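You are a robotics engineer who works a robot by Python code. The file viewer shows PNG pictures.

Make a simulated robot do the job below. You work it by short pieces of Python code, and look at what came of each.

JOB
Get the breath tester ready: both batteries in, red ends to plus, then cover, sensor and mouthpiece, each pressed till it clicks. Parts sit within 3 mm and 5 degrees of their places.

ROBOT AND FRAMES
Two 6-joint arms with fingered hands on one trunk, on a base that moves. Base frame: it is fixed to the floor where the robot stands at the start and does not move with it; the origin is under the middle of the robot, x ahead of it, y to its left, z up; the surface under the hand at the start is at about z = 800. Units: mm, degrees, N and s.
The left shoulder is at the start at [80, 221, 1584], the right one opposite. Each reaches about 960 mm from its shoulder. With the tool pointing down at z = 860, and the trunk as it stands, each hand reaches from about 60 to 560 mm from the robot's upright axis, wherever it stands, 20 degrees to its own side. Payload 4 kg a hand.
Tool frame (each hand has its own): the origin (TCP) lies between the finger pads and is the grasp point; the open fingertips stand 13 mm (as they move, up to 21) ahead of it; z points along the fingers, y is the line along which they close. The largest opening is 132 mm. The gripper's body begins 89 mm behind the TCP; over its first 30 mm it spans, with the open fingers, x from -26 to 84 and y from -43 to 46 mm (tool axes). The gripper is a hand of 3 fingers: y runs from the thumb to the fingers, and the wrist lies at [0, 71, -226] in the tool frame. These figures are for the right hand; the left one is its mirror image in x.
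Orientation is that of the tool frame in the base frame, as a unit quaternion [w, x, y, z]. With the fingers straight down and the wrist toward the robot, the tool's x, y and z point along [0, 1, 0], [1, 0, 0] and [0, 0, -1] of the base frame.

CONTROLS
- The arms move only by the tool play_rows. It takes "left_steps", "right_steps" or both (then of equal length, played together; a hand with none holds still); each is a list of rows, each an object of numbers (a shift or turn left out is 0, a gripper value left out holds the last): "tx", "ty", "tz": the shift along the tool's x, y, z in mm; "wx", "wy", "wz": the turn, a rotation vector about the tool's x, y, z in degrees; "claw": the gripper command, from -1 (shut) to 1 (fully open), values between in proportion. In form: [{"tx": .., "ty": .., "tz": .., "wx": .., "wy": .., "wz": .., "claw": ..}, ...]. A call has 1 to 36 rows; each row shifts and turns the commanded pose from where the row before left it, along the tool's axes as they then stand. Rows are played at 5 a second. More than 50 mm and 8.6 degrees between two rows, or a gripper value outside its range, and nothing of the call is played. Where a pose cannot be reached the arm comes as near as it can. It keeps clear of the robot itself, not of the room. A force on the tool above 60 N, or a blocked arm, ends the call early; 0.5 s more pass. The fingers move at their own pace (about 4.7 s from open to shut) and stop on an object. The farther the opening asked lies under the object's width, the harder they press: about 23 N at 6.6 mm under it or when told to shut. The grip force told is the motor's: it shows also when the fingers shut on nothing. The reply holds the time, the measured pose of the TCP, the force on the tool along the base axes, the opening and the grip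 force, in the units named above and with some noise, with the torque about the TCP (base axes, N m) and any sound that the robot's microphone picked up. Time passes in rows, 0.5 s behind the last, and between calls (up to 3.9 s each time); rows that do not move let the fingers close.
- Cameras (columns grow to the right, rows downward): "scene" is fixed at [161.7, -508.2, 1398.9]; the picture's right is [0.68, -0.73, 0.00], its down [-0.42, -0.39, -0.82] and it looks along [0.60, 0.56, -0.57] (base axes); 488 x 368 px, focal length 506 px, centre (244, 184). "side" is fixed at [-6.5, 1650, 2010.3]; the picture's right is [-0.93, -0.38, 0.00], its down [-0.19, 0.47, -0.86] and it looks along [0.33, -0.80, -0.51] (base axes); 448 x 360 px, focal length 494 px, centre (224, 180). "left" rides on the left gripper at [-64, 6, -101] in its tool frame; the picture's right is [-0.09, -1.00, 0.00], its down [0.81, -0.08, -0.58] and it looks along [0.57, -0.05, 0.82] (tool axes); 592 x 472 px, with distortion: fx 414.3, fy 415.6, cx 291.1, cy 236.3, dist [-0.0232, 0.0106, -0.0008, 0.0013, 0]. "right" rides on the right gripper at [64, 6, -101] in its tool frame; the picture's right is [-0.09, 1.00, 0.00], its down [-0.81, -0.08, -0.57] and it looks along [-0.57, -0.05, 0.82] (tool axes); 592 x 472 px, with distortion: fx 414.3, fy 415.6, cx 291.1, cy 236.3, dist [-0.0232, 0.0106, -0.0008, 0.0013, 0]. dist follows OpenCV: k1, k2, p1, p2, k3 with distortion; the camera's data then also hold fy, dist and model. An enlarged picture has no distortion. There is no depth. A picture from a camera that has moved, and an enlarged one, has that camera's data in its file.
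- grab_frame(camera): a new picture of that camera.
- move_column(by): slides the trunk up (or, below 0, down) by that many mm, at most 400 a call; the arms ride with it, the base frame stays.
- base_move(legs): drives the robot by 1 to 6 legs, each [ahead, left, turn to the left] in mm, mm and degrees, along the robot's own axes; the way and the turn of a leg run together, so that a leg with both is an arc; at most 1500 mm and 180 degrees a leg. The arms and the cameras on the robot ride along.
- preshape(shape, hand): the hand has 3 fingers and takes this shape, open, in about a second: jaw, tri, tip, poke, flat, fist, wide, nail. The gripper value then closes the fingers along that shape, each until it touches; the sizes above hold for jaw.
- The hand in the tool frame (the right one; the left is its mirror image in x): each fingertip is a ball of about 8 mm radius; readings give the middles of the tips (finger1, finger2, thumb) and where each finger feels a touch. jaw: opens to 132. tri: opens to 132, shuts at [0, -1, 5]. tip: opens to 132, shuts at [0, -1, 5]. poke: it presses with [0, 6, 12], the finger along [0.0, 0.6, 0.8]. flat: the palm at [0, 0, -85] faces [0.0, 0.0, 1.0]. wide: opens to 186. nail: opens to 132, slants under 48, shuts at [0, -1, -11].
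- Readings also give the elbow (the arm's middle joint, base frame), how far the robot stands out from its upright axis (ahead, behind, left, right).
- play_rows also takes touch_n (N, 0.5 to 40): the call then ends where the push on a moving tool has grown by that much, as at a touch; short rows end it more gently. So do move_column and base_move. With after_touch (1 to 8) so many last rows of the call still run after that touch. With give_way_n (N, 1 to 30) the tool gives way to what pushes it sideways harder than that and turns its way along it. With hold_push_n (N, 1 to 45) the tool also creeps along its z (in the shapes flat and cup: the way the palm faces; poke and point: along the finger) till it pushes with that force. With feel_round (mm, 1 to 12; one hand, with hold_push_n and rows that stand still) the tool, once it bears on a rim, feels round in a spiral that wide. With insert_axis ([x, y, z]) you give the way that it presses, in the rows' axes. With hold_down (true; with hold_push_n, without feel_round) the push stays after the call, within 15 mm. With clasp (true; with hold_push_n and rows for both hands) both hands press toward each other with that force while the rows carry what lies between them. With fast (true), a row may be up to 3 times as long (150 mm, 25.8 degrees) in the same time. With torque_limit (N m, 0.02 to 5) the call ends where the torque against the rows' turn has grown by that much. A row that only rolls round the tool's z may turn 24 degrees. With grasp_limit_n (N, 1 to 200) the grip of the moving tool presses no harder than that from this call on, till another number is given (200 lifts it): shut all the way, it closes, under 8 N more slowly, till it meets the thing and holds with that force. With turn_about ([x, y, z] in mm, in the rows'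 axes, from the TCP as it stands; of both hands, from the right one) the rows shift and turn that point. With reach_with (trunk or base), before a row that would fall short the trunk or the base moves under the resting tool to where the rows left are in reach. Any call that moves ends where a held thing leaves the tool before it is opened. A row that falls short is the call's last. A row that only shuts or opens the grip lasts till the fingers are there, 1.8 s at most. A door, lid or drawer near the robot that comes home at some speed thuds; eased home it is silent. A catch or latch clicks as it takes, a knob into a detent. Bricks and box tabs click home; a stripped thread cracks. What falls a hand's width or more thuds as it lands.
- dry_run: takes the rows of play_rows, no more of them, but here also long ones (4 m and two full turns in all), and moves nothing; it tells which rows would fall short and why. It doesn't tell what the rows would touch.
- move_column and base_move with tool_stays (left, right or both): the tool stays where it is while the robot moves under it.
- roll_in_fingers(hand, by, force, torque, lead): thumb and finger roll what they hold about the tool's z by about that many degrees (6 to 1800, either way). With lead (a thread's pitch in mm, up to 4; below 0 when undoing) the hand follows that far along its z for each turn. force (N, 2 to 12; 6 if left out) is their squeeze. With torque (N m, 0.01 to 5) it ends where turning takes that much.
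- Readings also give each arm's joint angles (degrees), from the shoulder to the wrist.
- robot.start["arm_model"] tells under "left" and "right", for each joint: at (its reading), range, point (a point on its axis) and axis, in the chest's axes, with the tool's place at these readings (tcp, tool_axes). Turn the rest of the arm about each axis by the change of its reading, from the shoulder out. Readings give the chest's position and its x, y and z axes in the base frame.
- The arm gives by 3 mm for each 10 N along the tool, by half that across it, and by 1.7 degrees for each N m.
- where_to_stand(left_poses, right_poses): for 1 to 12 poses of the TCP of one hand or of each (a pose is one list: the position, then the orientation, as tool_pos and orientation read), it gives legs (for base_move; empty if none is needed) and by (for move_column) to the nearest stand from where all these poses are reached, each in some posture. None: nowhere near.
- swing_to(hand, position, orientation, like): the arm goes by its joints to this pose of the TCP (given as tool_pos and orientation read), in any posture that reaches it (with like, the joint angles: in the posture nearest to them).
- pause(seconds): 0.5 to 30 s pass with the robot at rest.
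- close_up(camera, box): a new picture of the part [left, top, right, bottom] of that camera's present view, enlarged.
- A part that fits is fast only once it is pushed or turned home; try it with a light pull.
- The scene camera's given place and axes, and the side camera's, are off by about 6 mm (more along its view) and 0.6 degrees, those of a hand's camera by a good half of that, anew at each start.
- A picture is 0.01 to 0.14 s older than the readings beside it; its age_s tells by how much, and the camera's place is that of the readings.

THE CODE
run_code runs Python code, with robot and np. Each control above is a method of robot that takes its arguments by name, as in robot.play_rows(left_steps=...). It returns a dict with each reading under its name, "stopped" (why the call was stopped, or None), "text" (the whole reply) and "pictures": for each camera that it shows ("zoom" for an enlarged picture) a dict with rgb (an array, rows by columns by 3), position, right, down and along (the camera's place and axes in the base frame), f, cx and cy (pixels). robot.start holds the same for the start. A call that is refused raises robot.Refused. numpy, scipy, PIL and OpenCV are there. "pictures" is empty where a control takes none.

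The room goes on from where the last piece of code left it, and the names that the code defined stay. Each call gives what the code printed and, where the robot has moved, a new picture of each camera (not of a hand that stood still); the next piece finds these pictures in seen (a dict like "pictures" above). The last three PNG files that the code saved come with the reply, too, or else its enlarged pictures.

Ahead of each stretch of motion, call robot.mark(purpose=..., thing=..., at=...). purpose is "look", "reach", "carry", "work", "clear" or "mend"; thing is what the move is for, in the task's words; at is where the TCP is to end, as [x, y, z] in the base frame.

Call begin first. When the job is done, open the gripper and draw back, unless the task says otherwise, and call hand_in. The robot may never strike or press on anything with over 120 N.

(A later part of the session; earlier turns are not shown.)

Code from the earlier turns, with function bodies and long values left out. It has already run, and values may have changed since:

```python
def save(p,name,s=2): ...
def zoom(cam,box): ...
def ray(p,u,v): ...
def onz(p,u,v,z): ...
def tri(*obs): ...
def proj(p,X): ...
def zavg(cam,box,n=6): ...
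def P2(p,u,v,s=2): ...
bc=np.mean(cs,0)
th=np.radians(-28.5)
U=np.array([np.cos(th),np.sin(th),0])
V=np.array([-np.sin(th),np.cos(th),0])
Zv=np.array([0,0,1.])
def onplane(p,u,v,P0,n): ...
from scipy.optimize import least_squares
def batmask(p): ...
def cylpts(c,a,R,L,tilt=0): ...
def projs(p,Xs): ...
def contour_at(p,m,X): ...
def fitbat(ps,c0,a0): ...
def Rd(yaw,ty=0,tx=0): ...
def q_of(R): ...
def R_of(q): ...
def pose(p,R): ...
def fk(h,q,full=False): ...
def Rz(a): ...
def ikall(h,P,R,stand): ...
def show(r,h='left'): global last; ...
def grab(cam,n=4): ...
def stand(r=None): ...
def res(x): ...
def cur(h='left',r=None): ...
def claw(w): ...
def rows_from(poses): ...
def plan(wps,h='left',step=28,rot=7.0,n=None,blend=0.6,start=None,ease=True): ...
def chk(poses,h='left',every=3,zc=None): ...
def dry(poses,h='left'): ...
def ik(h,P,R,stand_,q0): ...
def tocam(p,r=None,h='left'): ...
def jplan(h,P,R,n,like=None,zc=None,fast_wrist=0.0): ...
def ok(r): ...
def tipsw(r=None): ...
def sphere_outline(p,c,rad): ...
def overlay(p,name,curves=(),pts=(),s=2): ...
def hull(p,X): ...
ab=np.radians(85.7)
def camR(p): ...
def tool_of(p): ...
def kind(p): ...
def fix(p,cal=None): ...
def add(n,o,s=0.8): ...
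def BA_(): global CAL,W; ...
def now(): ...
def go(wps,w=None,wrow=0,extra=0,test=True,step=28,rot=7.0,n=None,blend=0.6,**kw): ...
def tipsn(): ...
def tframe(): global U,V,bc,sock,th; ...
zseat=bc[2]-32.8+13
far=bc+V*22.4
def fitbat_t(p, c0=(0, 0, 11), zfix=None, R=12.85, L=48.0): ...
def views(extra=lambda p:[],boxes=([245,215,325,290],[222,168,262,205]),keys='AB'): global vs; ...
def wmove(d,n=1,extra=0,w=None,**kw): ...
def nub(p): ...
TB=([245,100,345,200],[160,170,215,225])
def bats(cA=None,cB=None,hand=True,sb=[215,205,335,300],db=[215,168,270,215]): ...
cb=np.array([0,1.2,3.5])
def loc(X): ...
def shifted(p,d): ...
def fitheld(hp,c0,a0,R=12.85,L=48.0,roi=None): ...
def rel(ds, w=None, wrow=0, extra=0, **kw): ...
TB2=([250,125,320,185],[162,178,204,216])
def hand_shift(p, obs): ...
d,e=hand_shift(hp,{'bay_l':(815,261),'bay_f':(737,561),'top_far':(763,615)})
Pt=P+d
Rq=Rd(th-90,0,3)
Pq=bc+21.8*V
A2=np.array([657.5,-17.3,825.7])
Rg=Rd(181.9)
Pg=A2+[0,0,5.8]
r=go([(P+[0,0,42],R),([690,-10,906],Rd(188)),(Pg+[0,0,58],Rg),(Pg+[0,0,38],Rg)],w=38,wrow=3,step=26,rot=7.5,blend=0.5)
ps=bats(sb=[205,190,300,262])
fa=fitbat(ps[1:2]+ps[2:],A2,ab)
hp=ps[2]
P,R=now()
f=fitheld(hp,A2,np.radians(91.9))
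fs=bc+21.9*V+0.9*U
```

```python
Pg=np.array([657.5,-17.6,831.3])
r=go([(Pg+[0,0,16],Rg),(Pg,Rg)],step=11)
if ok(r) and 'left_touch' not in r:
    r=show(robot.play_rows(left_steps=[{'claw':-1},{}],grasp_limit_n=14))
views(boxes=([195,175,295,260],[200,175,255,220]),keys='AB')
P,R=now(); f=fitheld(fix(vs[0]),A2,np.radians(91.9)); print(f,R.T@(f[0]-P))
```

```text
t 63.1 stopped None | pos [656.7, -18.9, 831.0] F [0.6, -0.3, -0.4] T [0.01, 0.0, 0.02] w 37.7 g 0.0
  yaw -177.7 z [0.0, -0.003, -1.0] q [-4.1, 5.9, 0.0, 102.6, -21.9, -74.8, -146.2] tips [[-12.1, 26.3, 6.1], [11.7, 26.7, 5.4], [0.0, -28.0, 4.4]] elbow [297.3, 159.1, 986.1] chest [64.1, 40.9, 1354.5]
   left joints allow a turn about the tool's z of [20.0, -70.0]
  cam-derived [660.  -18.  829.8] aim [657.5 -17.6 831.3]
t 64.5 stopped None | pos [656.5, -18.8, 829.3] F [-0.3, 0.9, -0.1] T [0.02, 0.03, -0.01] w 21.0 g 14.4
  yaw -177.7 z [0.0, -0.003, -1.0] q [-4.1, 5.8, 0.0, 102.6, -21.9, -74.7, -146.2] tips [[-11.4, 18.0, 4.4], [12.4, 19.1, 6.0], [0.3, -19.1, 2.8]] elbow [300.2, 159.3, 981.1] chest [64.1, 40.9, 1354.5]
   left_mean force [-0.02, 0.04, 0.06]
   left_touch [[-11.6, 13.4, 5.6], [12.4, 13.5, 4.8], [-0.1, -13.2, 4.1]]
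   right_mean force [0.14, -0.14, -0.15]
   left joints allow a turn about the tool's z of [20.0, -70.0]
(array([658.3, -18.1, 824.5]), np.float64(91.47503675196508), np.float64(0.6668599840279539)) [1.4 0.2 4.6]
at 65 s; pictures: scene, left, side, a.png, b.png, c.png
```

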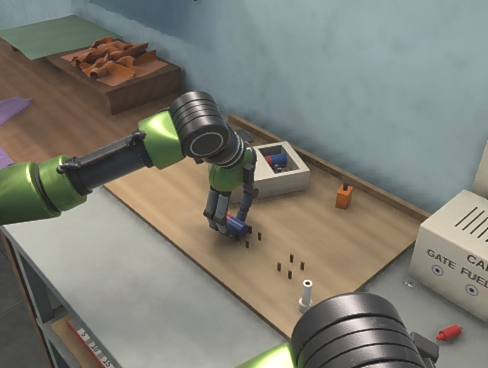

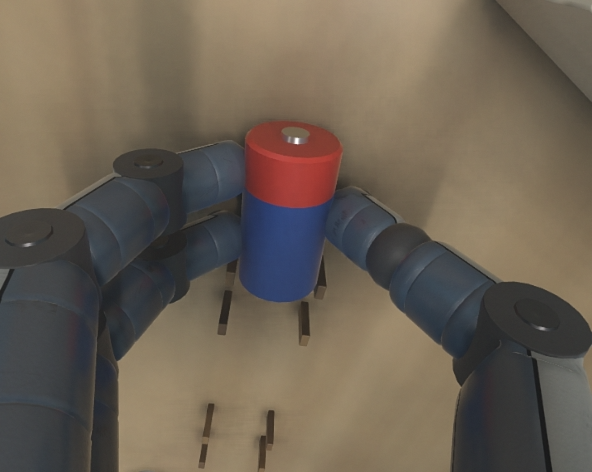

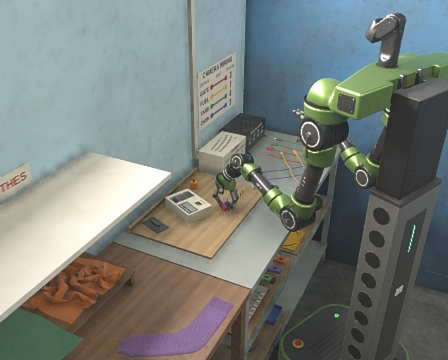

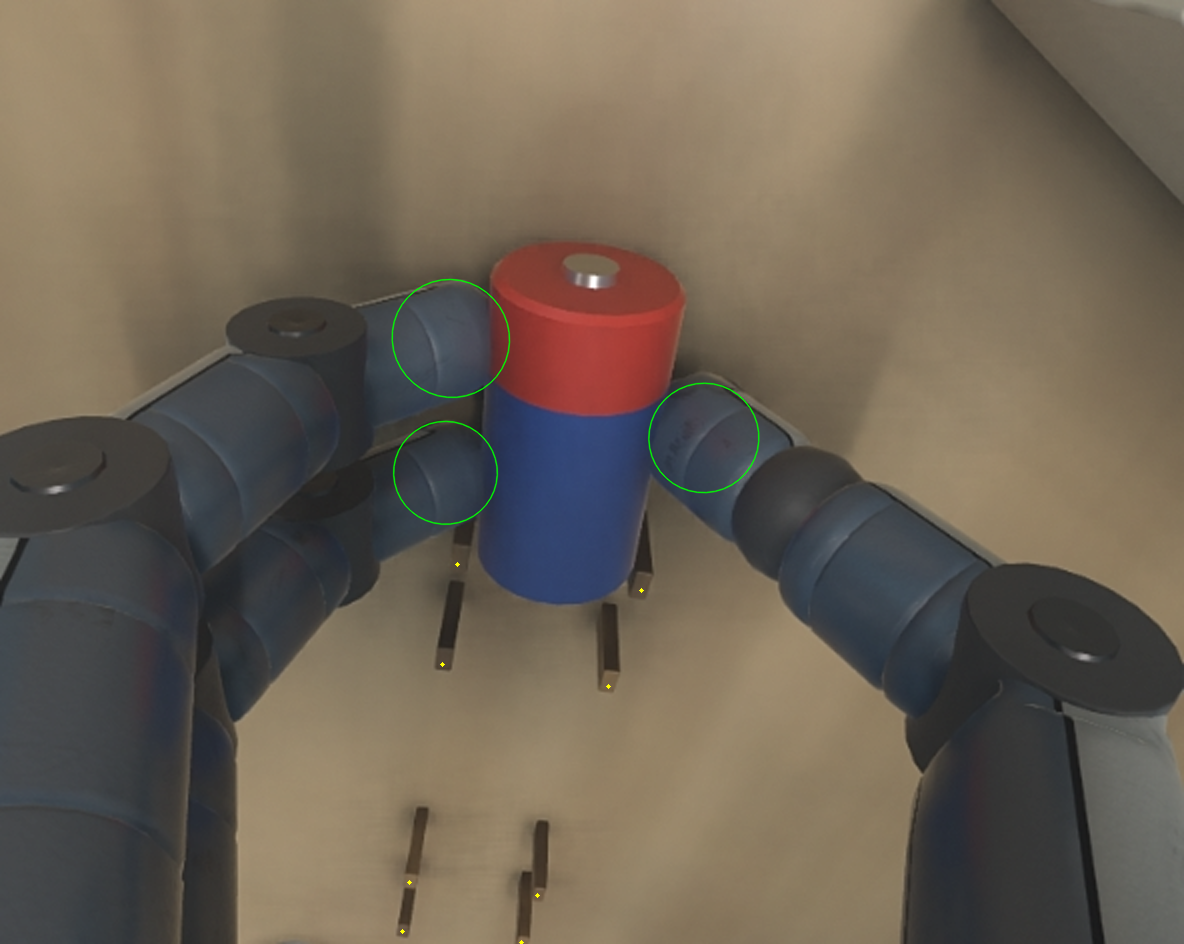

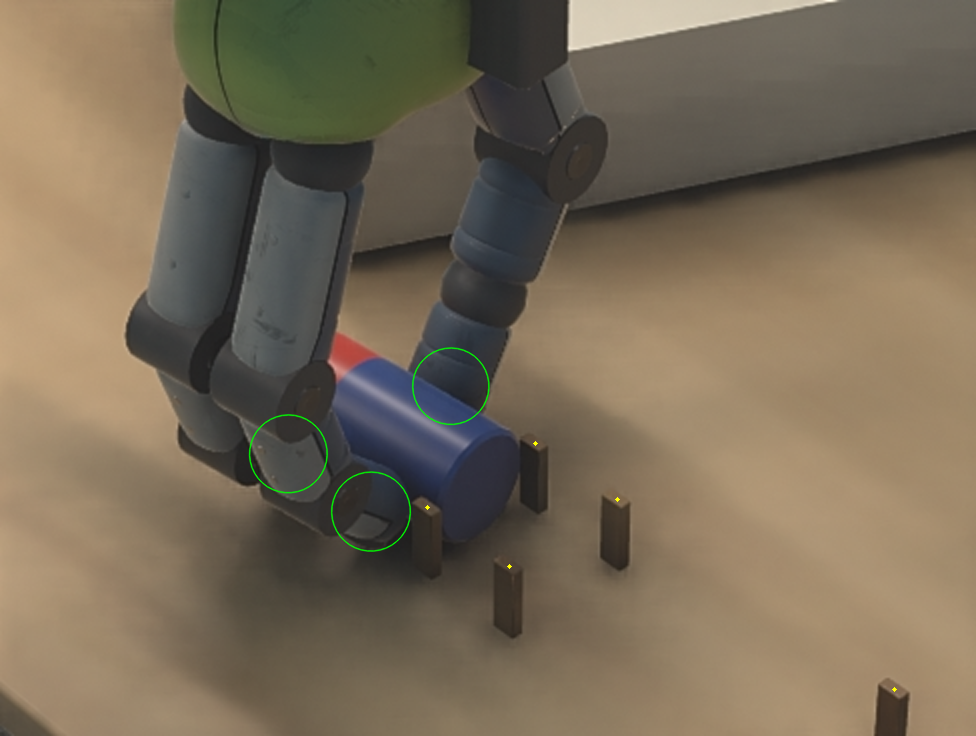

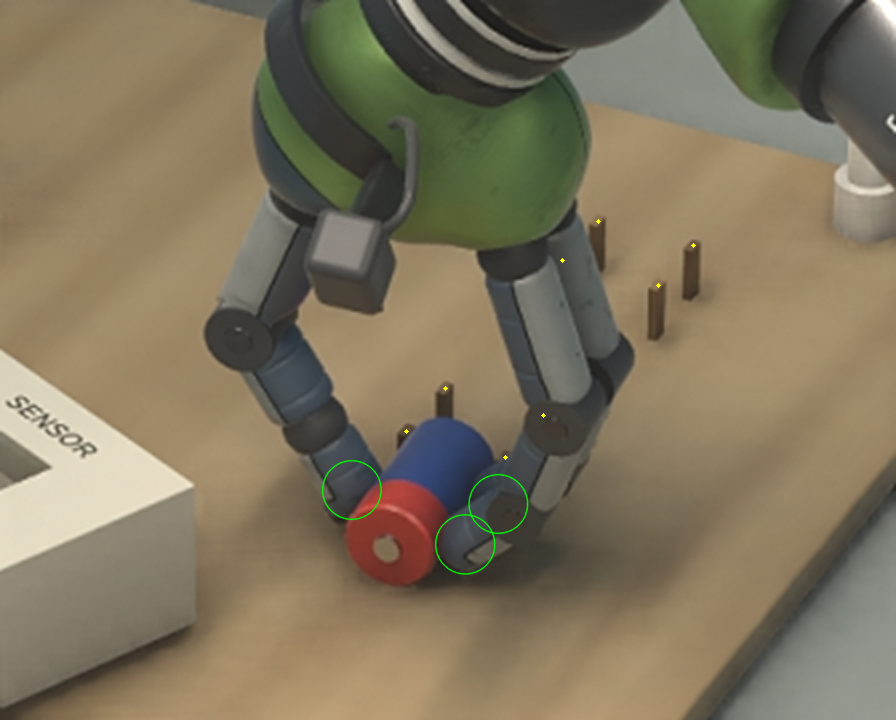

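```python
near=bc-V*21.9; near[2]=zseat; cb=np.array([0.5,0.2,4.6])
Rp=Rd(th-90+0.6,0,-15); Pp=near-Rp@cb
robot.mark(purpose='carry',thing='second battery',at=(Pp+[0,0,12]).tolist())
P,R=now()
r=go([(P+[0,0,10],R)],step=5,test=False)
if ok(r): r=go([(P+[0,0,30],R),(P+[25,0,68],Rd(195)),(Pp+[0,0,52],Rp)],step=24,rot=7)
views(boxes=TB,keys='bts')
```

```text
t 65.5 stopped None | pos [659.4, -19.2, 840.3] F [-0.2, 0.6, -1.2] T [0.02, 0.01, 0.01] w 21.0 g 14.2
  yaw -177.7 z [0.0, -0.003, -1.0] q [-4.0, 6.4, 0.0, 103.8, -21.7, -76.2, -147.0] tips [[-11.4, 18.0, 4.4], [12.4, 19.1, 6.0], [0.3, -19.1, 2.8]] elbow [305.2, 158.2, 987.0] chest [64.1, 40.8, 1354.5]
   left_touch [[-10.7, 13.0, 4.8], [12.7, 13.1, 5.4], [0.1, -13.2, 3.3]]
   left joints allow a turn about the tool's z of [20.0, -70.0]
  cam-derived [661.2 -17.3 840.1] aim [658.5 -16.6 839.1]
t 68.7 stopped None | pos [830.2, 16.7, 897.3] F [-0.2, -0.3, -0.6] T [-0.04, 0.01, 0.02] w 20.5 g 13.4
  yaw -118.0 z [-0.127, -0.224, -0.966] q [10.0, 41.4, 0.0, 61.3, -25.0, -97.5, -104.5] tips [[-11.4, 18.0, 4.4], [11.3, 17.8, 4.5], [0.1, -18.8, 4.1]] elbow [495.2, 114.1, 1096.5] chest [65.0, 39.7, 1353.0]
   left_touch [[-11.0, 11.5, 5.2], [11.6, 12.7, 5.1], [-0.4, -13.7, 3.7]]
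   left joints allow a turn about the tool's z of [70.0, -50.0]
  cam-derived [831.9  18.7 897.9] aim [831.9  17.2 896.7]
at 69 s; pictures: scene, left, side, a.png, b.png, c.png
```

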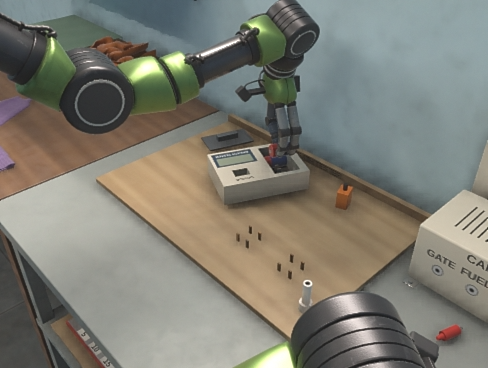

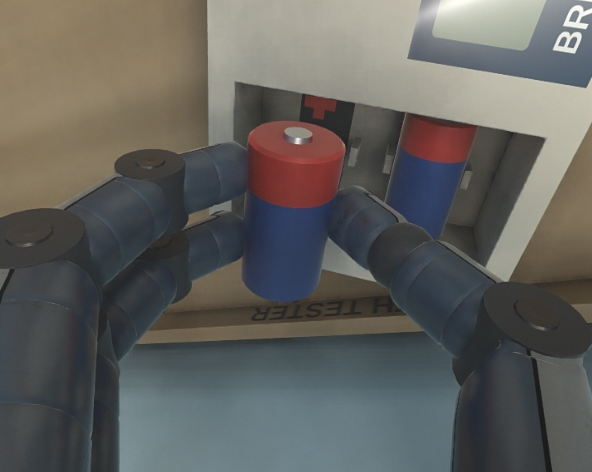

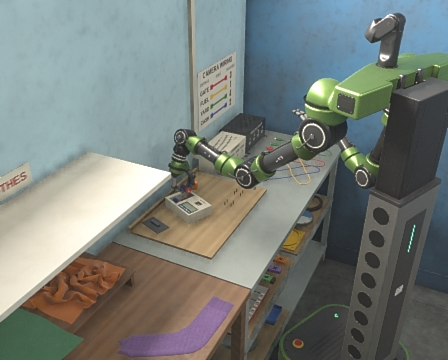

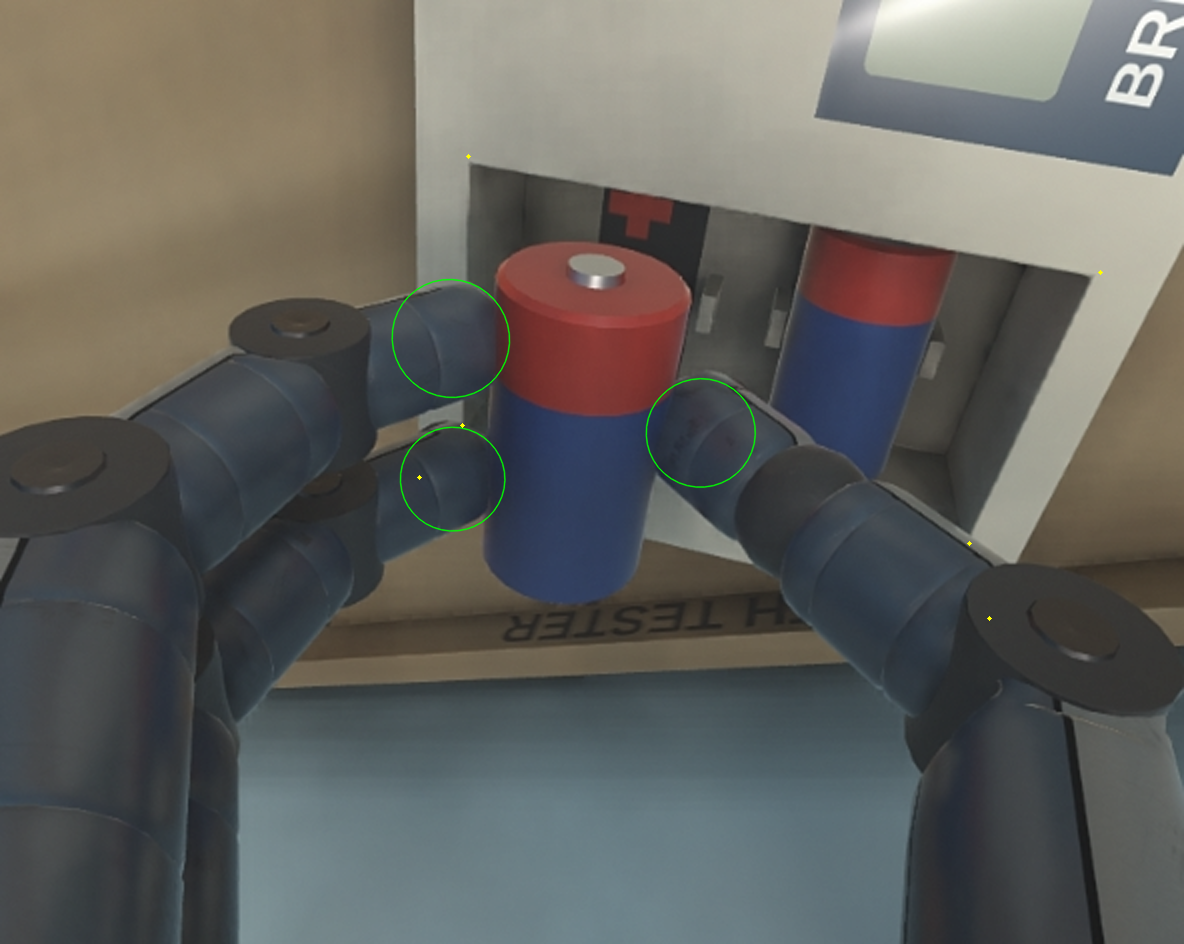

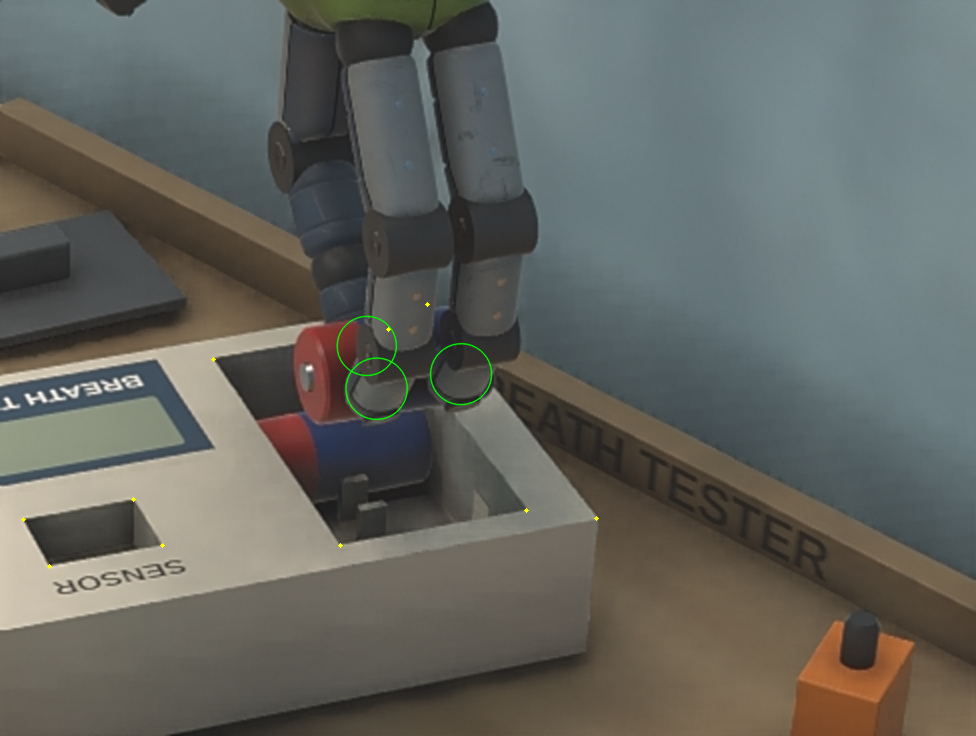

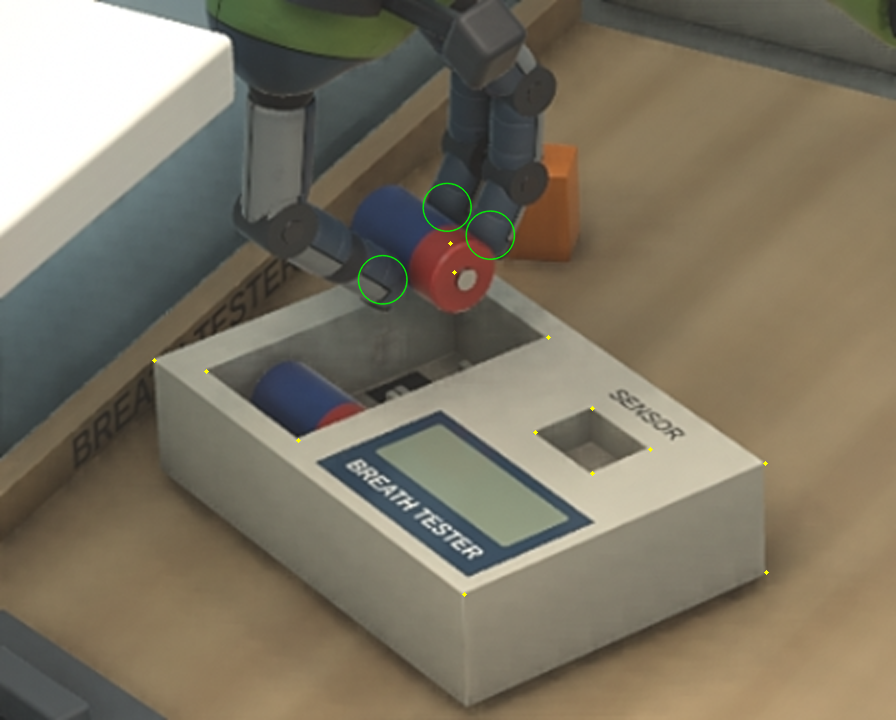

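```python
X,e=tri(P2(fix(vs[1]),304,377),P2(fix(vs[2]),467,279)); print('nub fixed cams',loc(X),e)
hp=fix(vs[0]); d,e=hand_shift(hp,{'bay_n':(469,162),'bay_l':(1093,276)}); print(d,e)
P,R=now(); Pt=P+d; f=fitheld(shifted(hp,d),Pt+R@cb,np.radians(th)); print('tcp',loc(Pt),'bat',loc(f[0]),f[1:],R.T@(f[0]-Pt))
print('nub hand',loc(onz(*P2(shifted(hp,d),596,265),X[2])))
```

```text
nub fixed cams [-25.9 -19.4 894. ] [0.3, 0.3]
[-1.   0.7  1.2] [-0.  -0.3  0.   0.2 -0.3  0.2  0.4]
tcp [ -2.5 -19.  899.1] bat [ -1.6 -19.6 894.5] (np.float64(-28.498154263762753), np.float64(0.9253342319926081)) [ 0.9 -0.7  4.6]
nub hand [-26.5 -19.7 894. ]
at 69 s; pictures: none, as the robot has not moved
```

```python
r=rel([0.6*U-0.6*V-8*Zv,0.6*U-0.6*V-8*Zv]+[-4*Zv]*4+[-2*Zv]*6,touch_n=2.5)
views(boxes=TB2,keys='bts'); print(loc(now()[0]))
```

```text
t 72.0 stopped stopped in row 12 (left hand): the force on the tool changed by as much as was asked; the commanded pose now lies on the row's line, as far along as the tool got | pos [829.8, 15.8, 856.0] F [1.9, 1.7, 0.7] T [-0.02, 0.02, 0.03] w 20.9 g 13.3
  yaw -117.9 z [-0.125, -0.224, -0.966] q [9.8, 40.9, 0.0, 55.3, -24.7, -91.7, -101.6] tips [[-11.8, 16.7, 5.3], [11.3, 17.8, 4.5], [0.1, -18.8, 4.1]] elbow [494.5, 113.4, 1095.2] chest [65.1, 39.9, 1353.0]
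   left_touch [[-11.4, 13.2, 5.2], [11.1, 15.0, 4.9], [0.0, -13.6, 4.0]]
   left joints allow a turn about the tool's z of [70.0, -40.0]
   stopped in row 12 (left hand) the force on the tool changed by as much as was asked; the commanded pose now lies on the row's line, as far along as the tool got
[ -1.9 -21.  855.4]
at 72 s; pictures: scene, left, side, a.png, b.png, c.png
```

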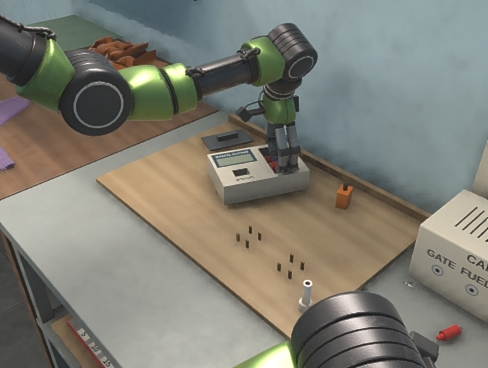

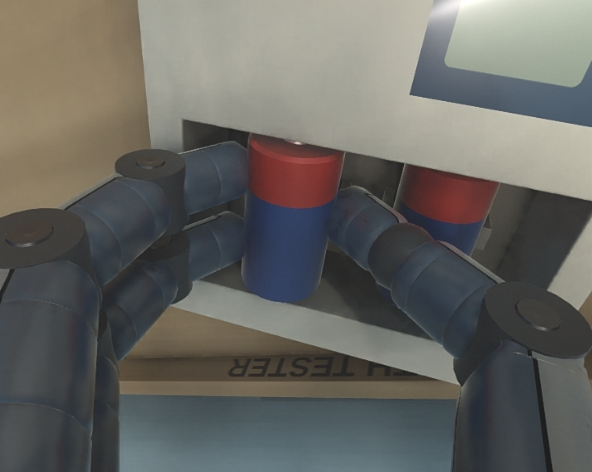

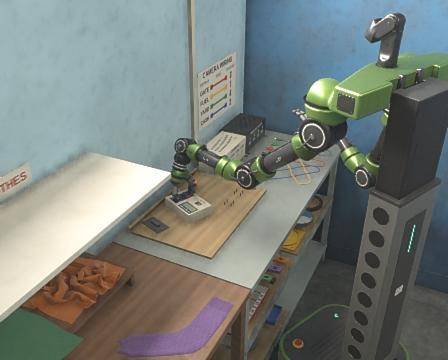

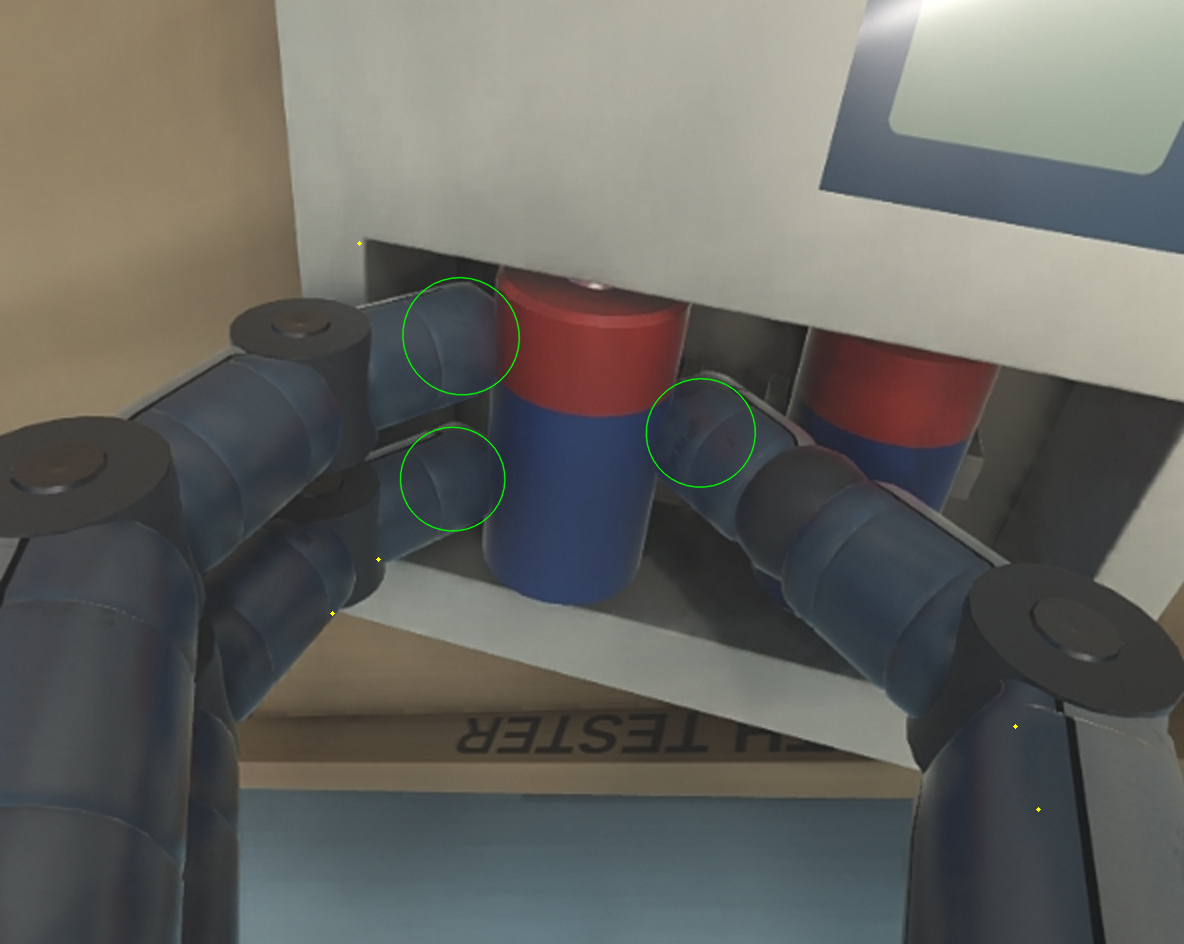

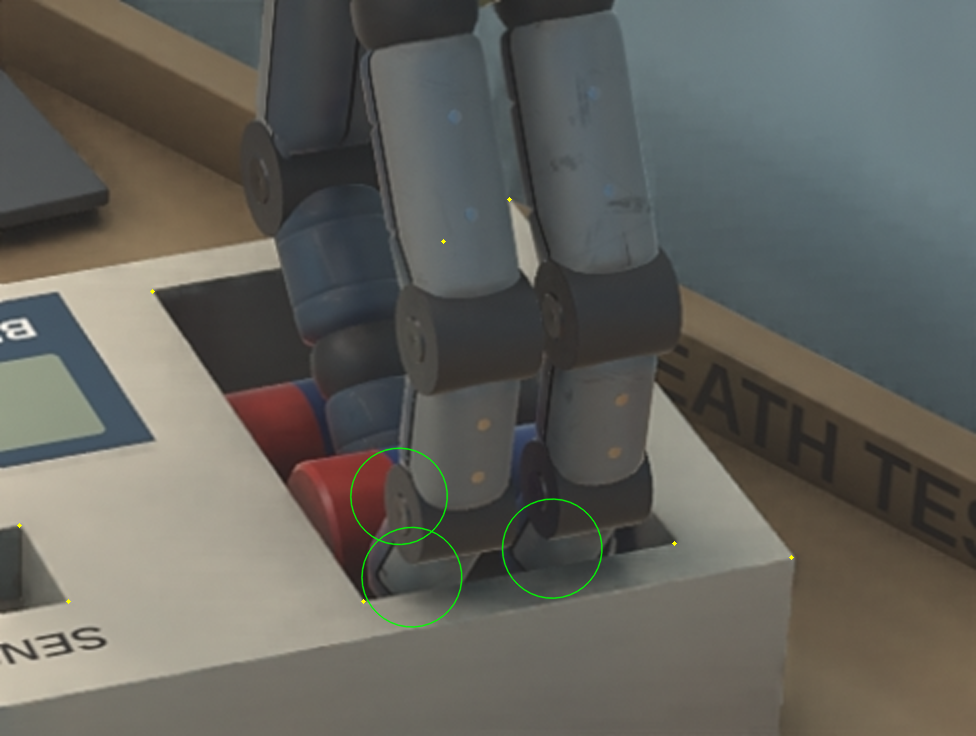

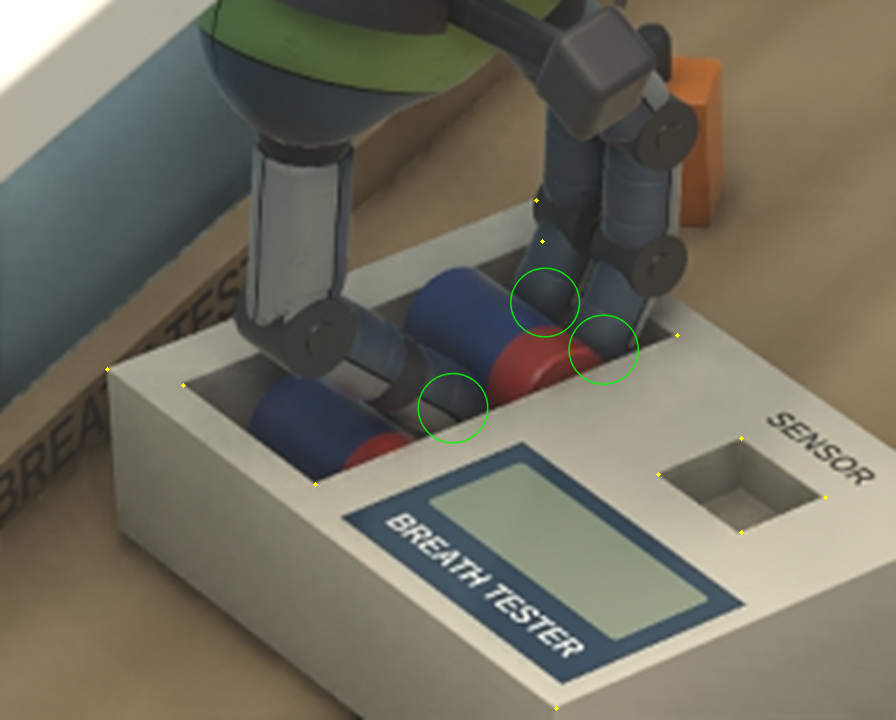

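```python
r=rel([1.0*V+1.2*Zv,1.0*V+1.2*Zv,0.4*V+0.8*Zv],w=27.5,wrow=1,extra=1)
views(boxes=TB2,keys='bts'); print(loc(now()[0]))
```

```text
t 73.1 stopped None | pos [832.5, 16.7, 860.3] F [0.1, -0.7, 0.4] T [0.0, 0.05, 0.03] w 26.2 g 0.1
  yaw -117.9 z [-0.125, -0.224, -0.966] q [10.1, 41.3, 0.0, 55.3, -24.8, -91.9, -101.9] tips [[-11.8, 21.2, 4.3], [11.7, 21.6, 6.3], [-0.6, -21.8, 3.6]] elbow [498.9, 112.2, 1097.4] chest [64.8, 39.6, 1353.0]
   left_touch [None, None, [-0.5, -33.4, 4.3]]
   left joints allow a turn about the tool's z of [70.0, -40.0]
[ -0.1 -20.2 860.1]
at 73 s; pictures: scene, left, side, a.png, b.png, c.png
```

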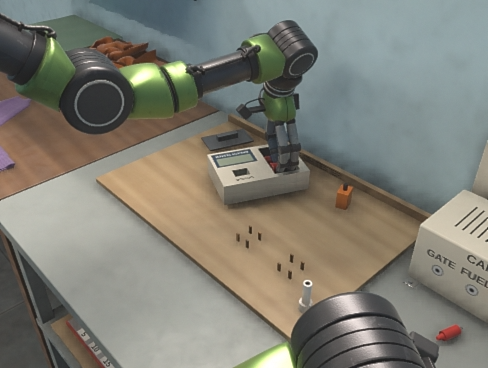

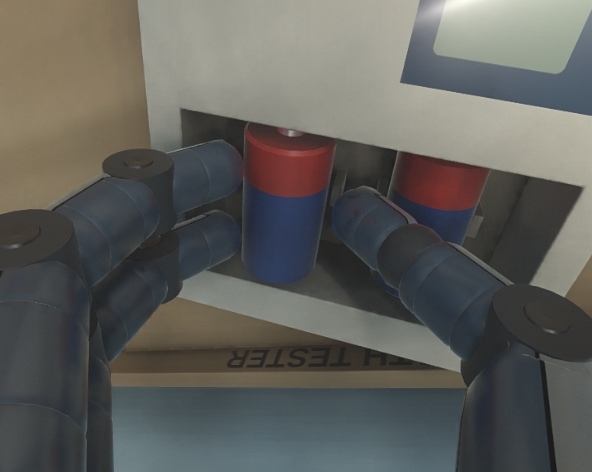

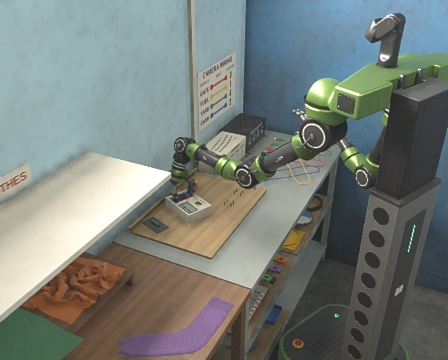

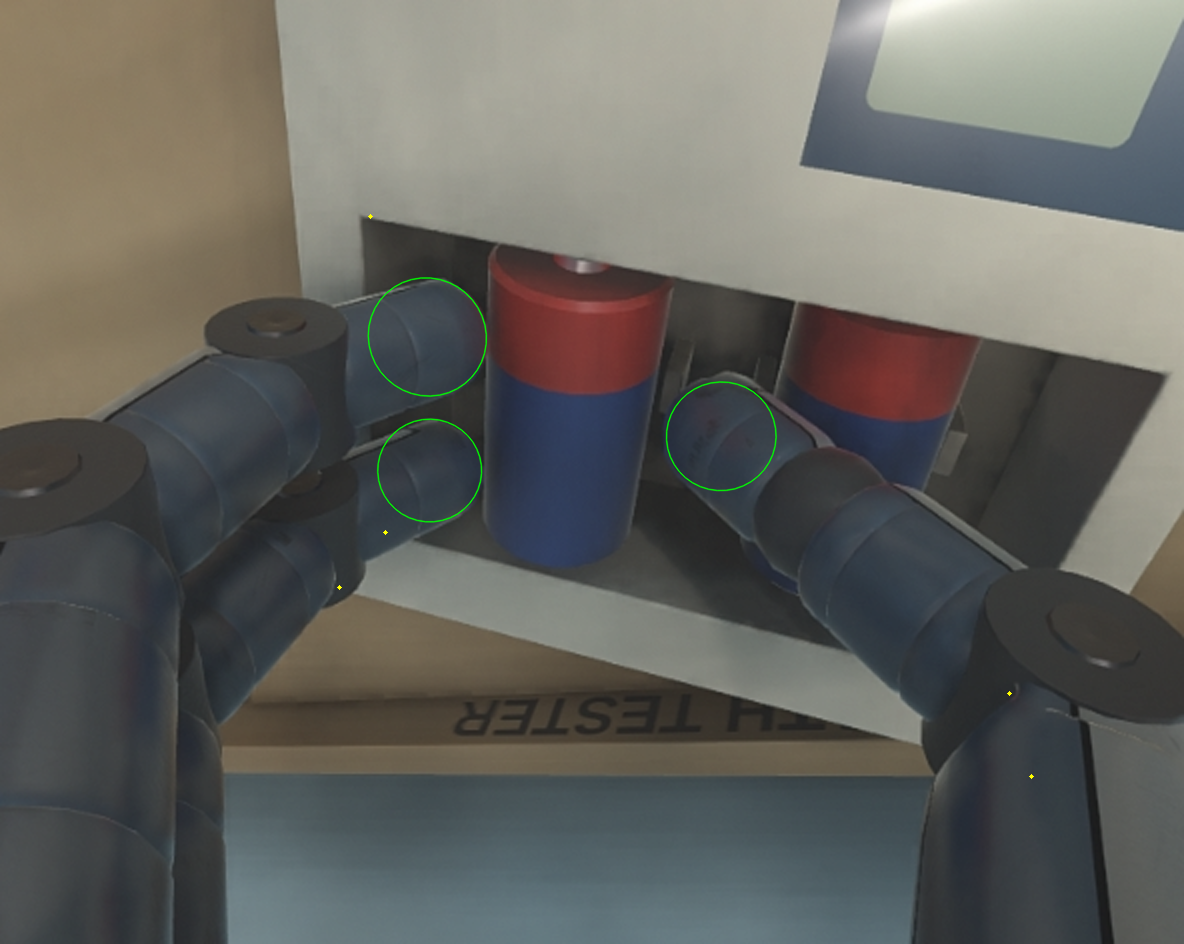

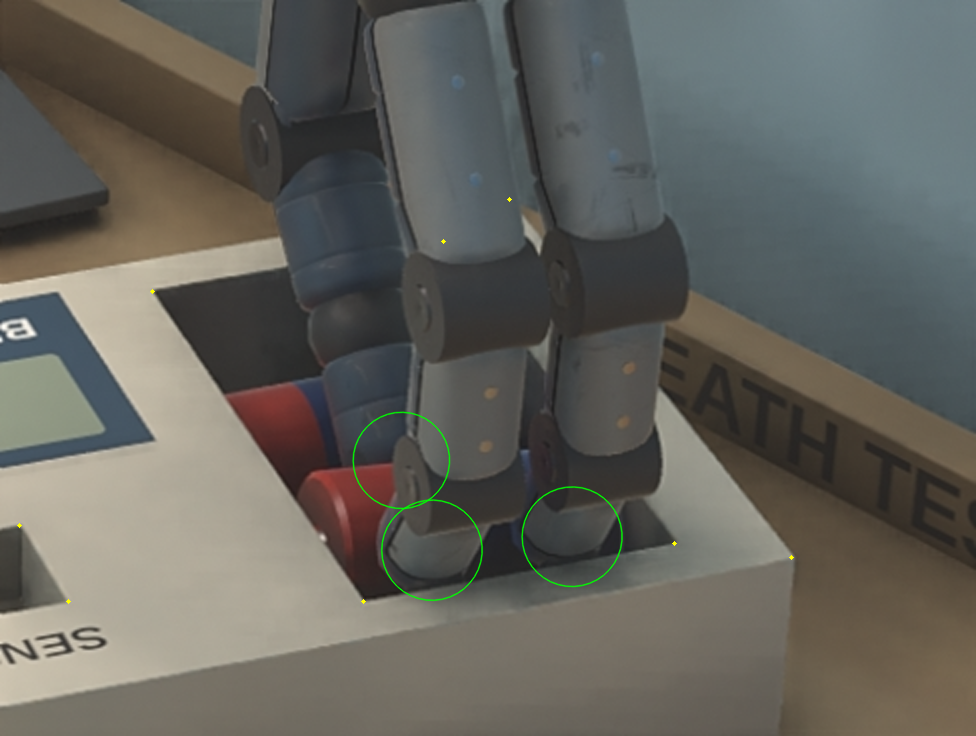

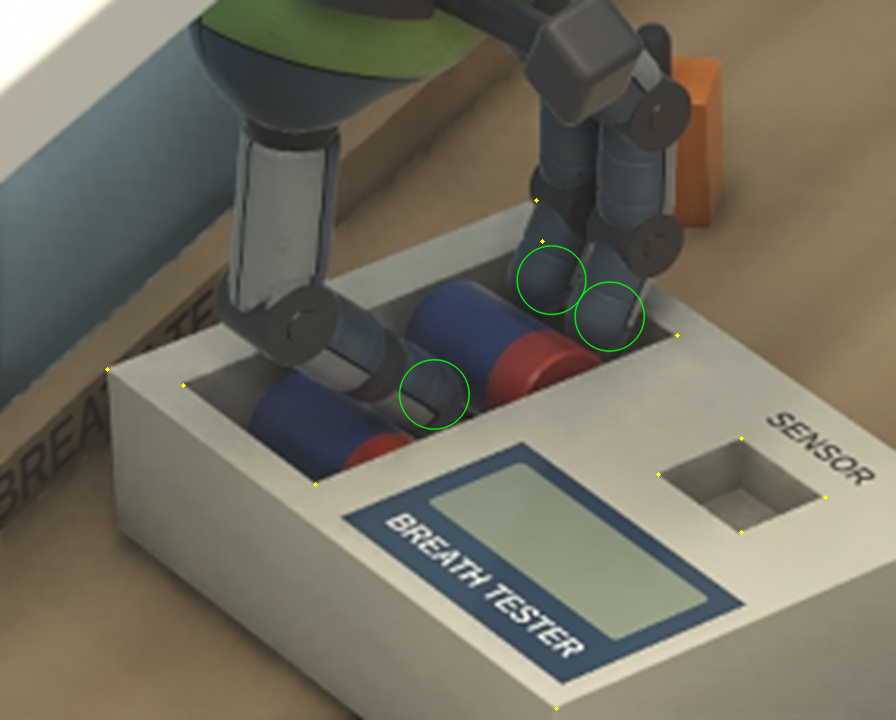

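```python
hp=fix(vs[0]); d,e=hand_shift(hp,{'bay_n':(361,215),'bay_l':(1168,373)}); print(d,e)
P,R=now(); print(loc(P+d))
Rq=Rd(th-90,0,0); Pq=bc-21.9*V; Pq[2]=882
robot.mark(purpose='work',thing='second battery',at=[Pq[0],Pq[1],865])
r=go([(P+[0,0,15],R),(Pq-d,Rq)],w=0,wrow=3,step=10,rot=7,blend=0.4,extra=1)
views(boxes=TB2,keys='bts'); print(loc(now()[0]))
```

```text
[0.5 2.4 2.1] [ 0.1 -0.8 -0.1  0.7  0.2  0.8  0.7]
[ -0.8 -17.9 862.2]
t 74.9 stopped None | pos [830.6, 12.0, 879.8] F [0.8, -0.4, 0.1] T [-0.01, -0.02, 0.01] w 0.0 g 6.3
  yaw -118.7 z [0.002, -0.0, -1.0] q [4.1, 39.4, 0.0, 60.2, -39.9, -94.1, -99.7] tips [[-12.3, 7.1, 4.7], [12.4, 5.3, 5.8], [0.1, -6.7, 4.4]] elbow [480.1, 93.3, 1087.2] chest [64.8, 39.5, 1353.0]
   left joints allow a turn about the tool's z of [70.0, -60.0]
  cam-derived [831.9  13.5 881.1] aim [831.2  13.4 879.9]
[  1.3 -23.9 881.1]
at 75 s; pictures: scene, left, side, a.png, b.png, c.png
```

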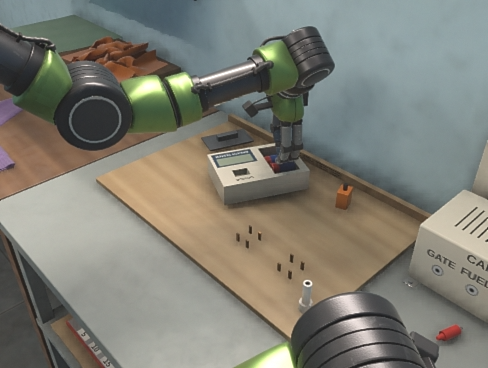

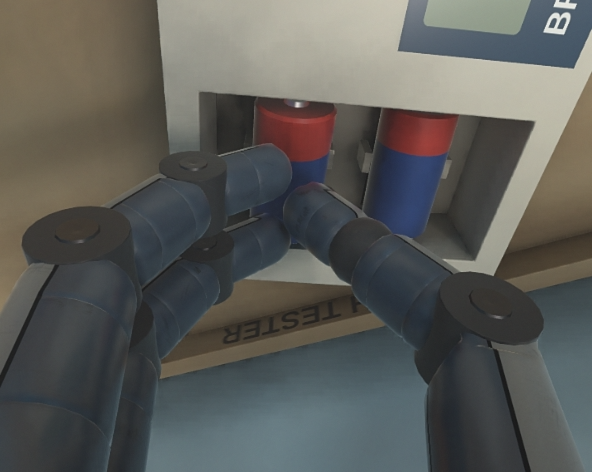

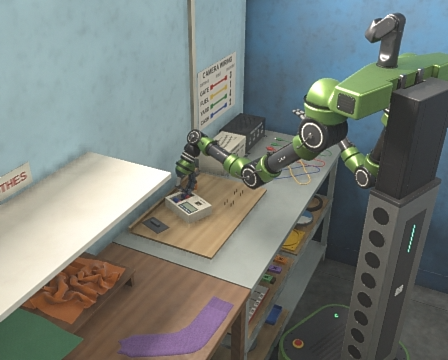

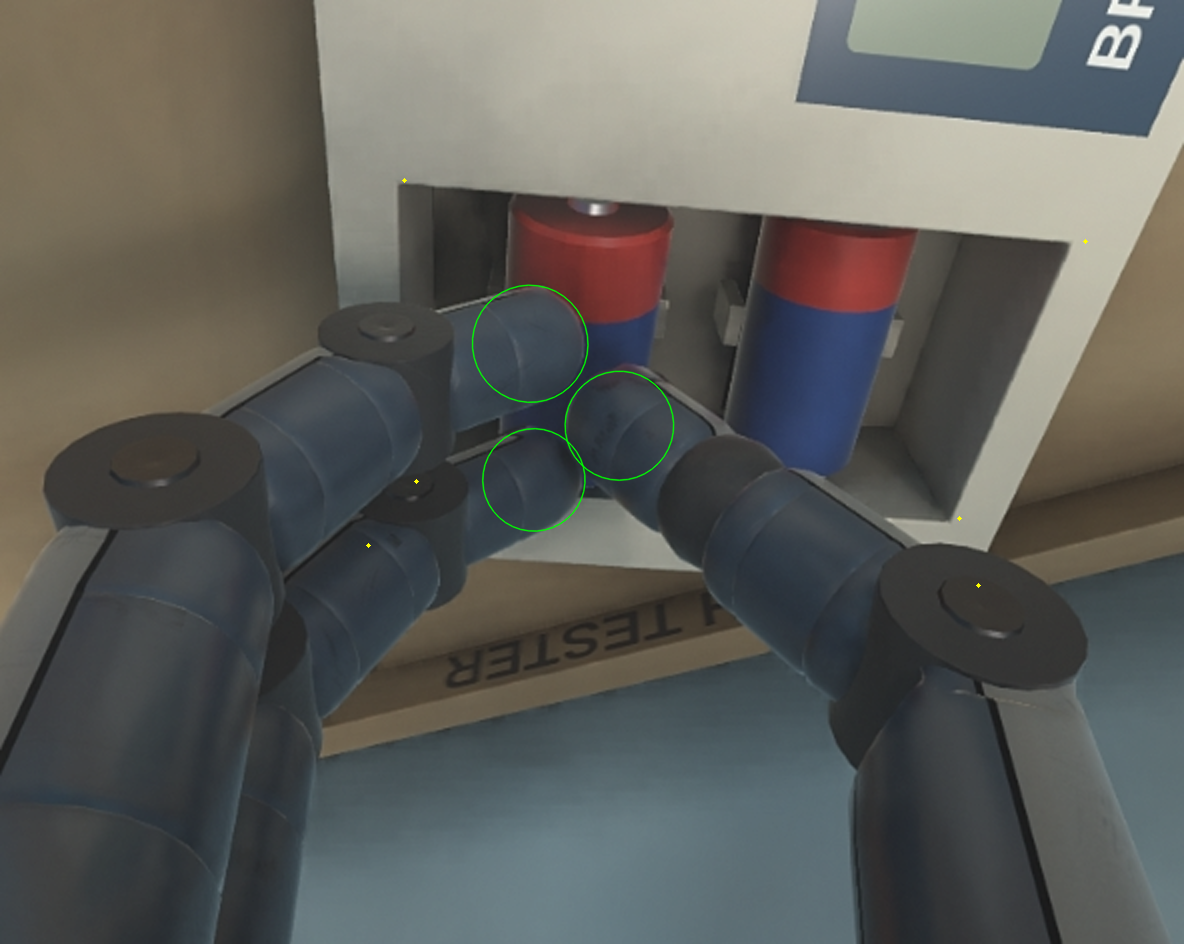

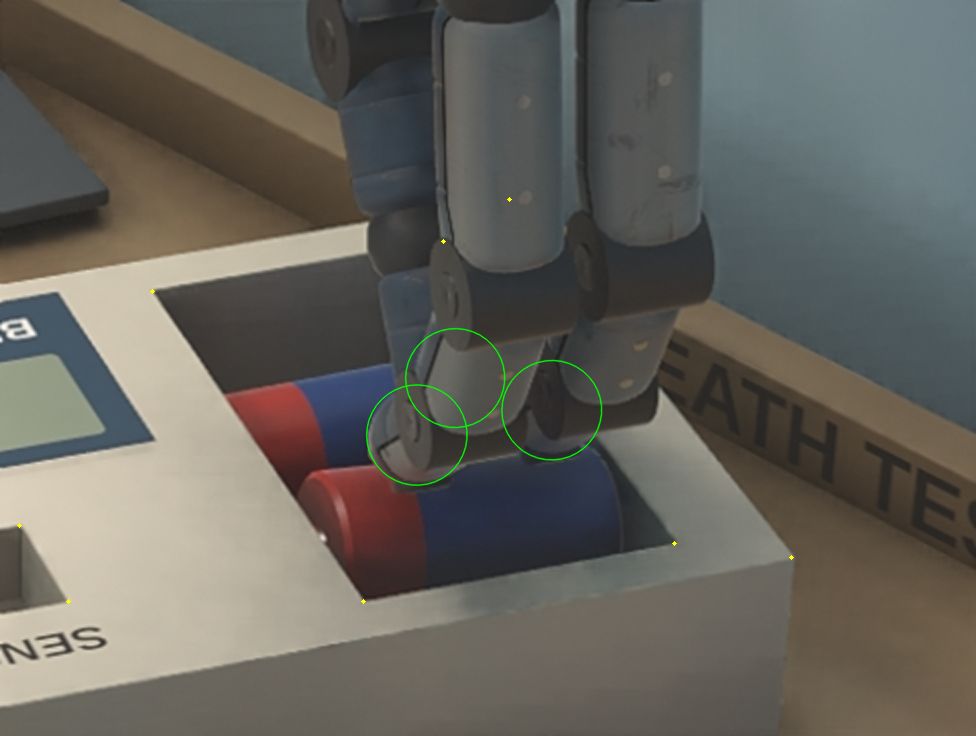

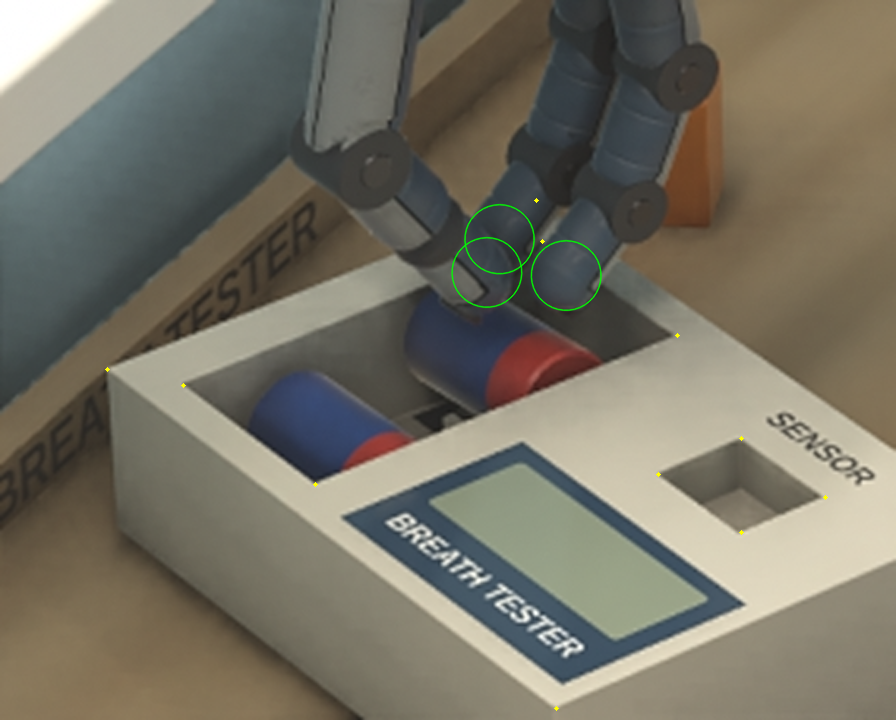

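```python
Pc=now()[0]
r=rel([-3*Zv-0.4*U]*2+[-2*Zv]*9,touch_n=24)
Pc=Pc-24*Zv-0.8*U
views(lambda p:[hull(p,cylpts(near+0.9*U,np.radians(th),13,48))],boxes=TB2,keys='bts'); print(loc(now()[0]))
```

```text
t 77.5 stopped None | pos [828.8, 11.8, 862.8] F [-2.0, 0.0, 16.2] T [0.0, -0.02, -0.05] w 0.0 g 13.8
  yaw -118.7 z [0.007, -0.004, -1.0] q [4.0, 39.1, 0.0, 57.8, -39.9, -91.8, -97.8] tips [[-12.2, 2.2, 3.9], [11.7, 1.1, 3.6], [-0.6, -4.0, 1.6]] elbow [479.2, 91.0, 1088.8] chest [61.4, 39.7, 1353.9]
   left_touch [None, [9.1, 0.8, 9.7], [-0.7, -2.7, 7.9]]
   left joints allow a turn about the tool's z of [70.0, -50.0]
   heard snap
[ -0.4 -25.8 864.4]
at 78 s; pictures: scene, left, side, a.png, b.png, c.png
```

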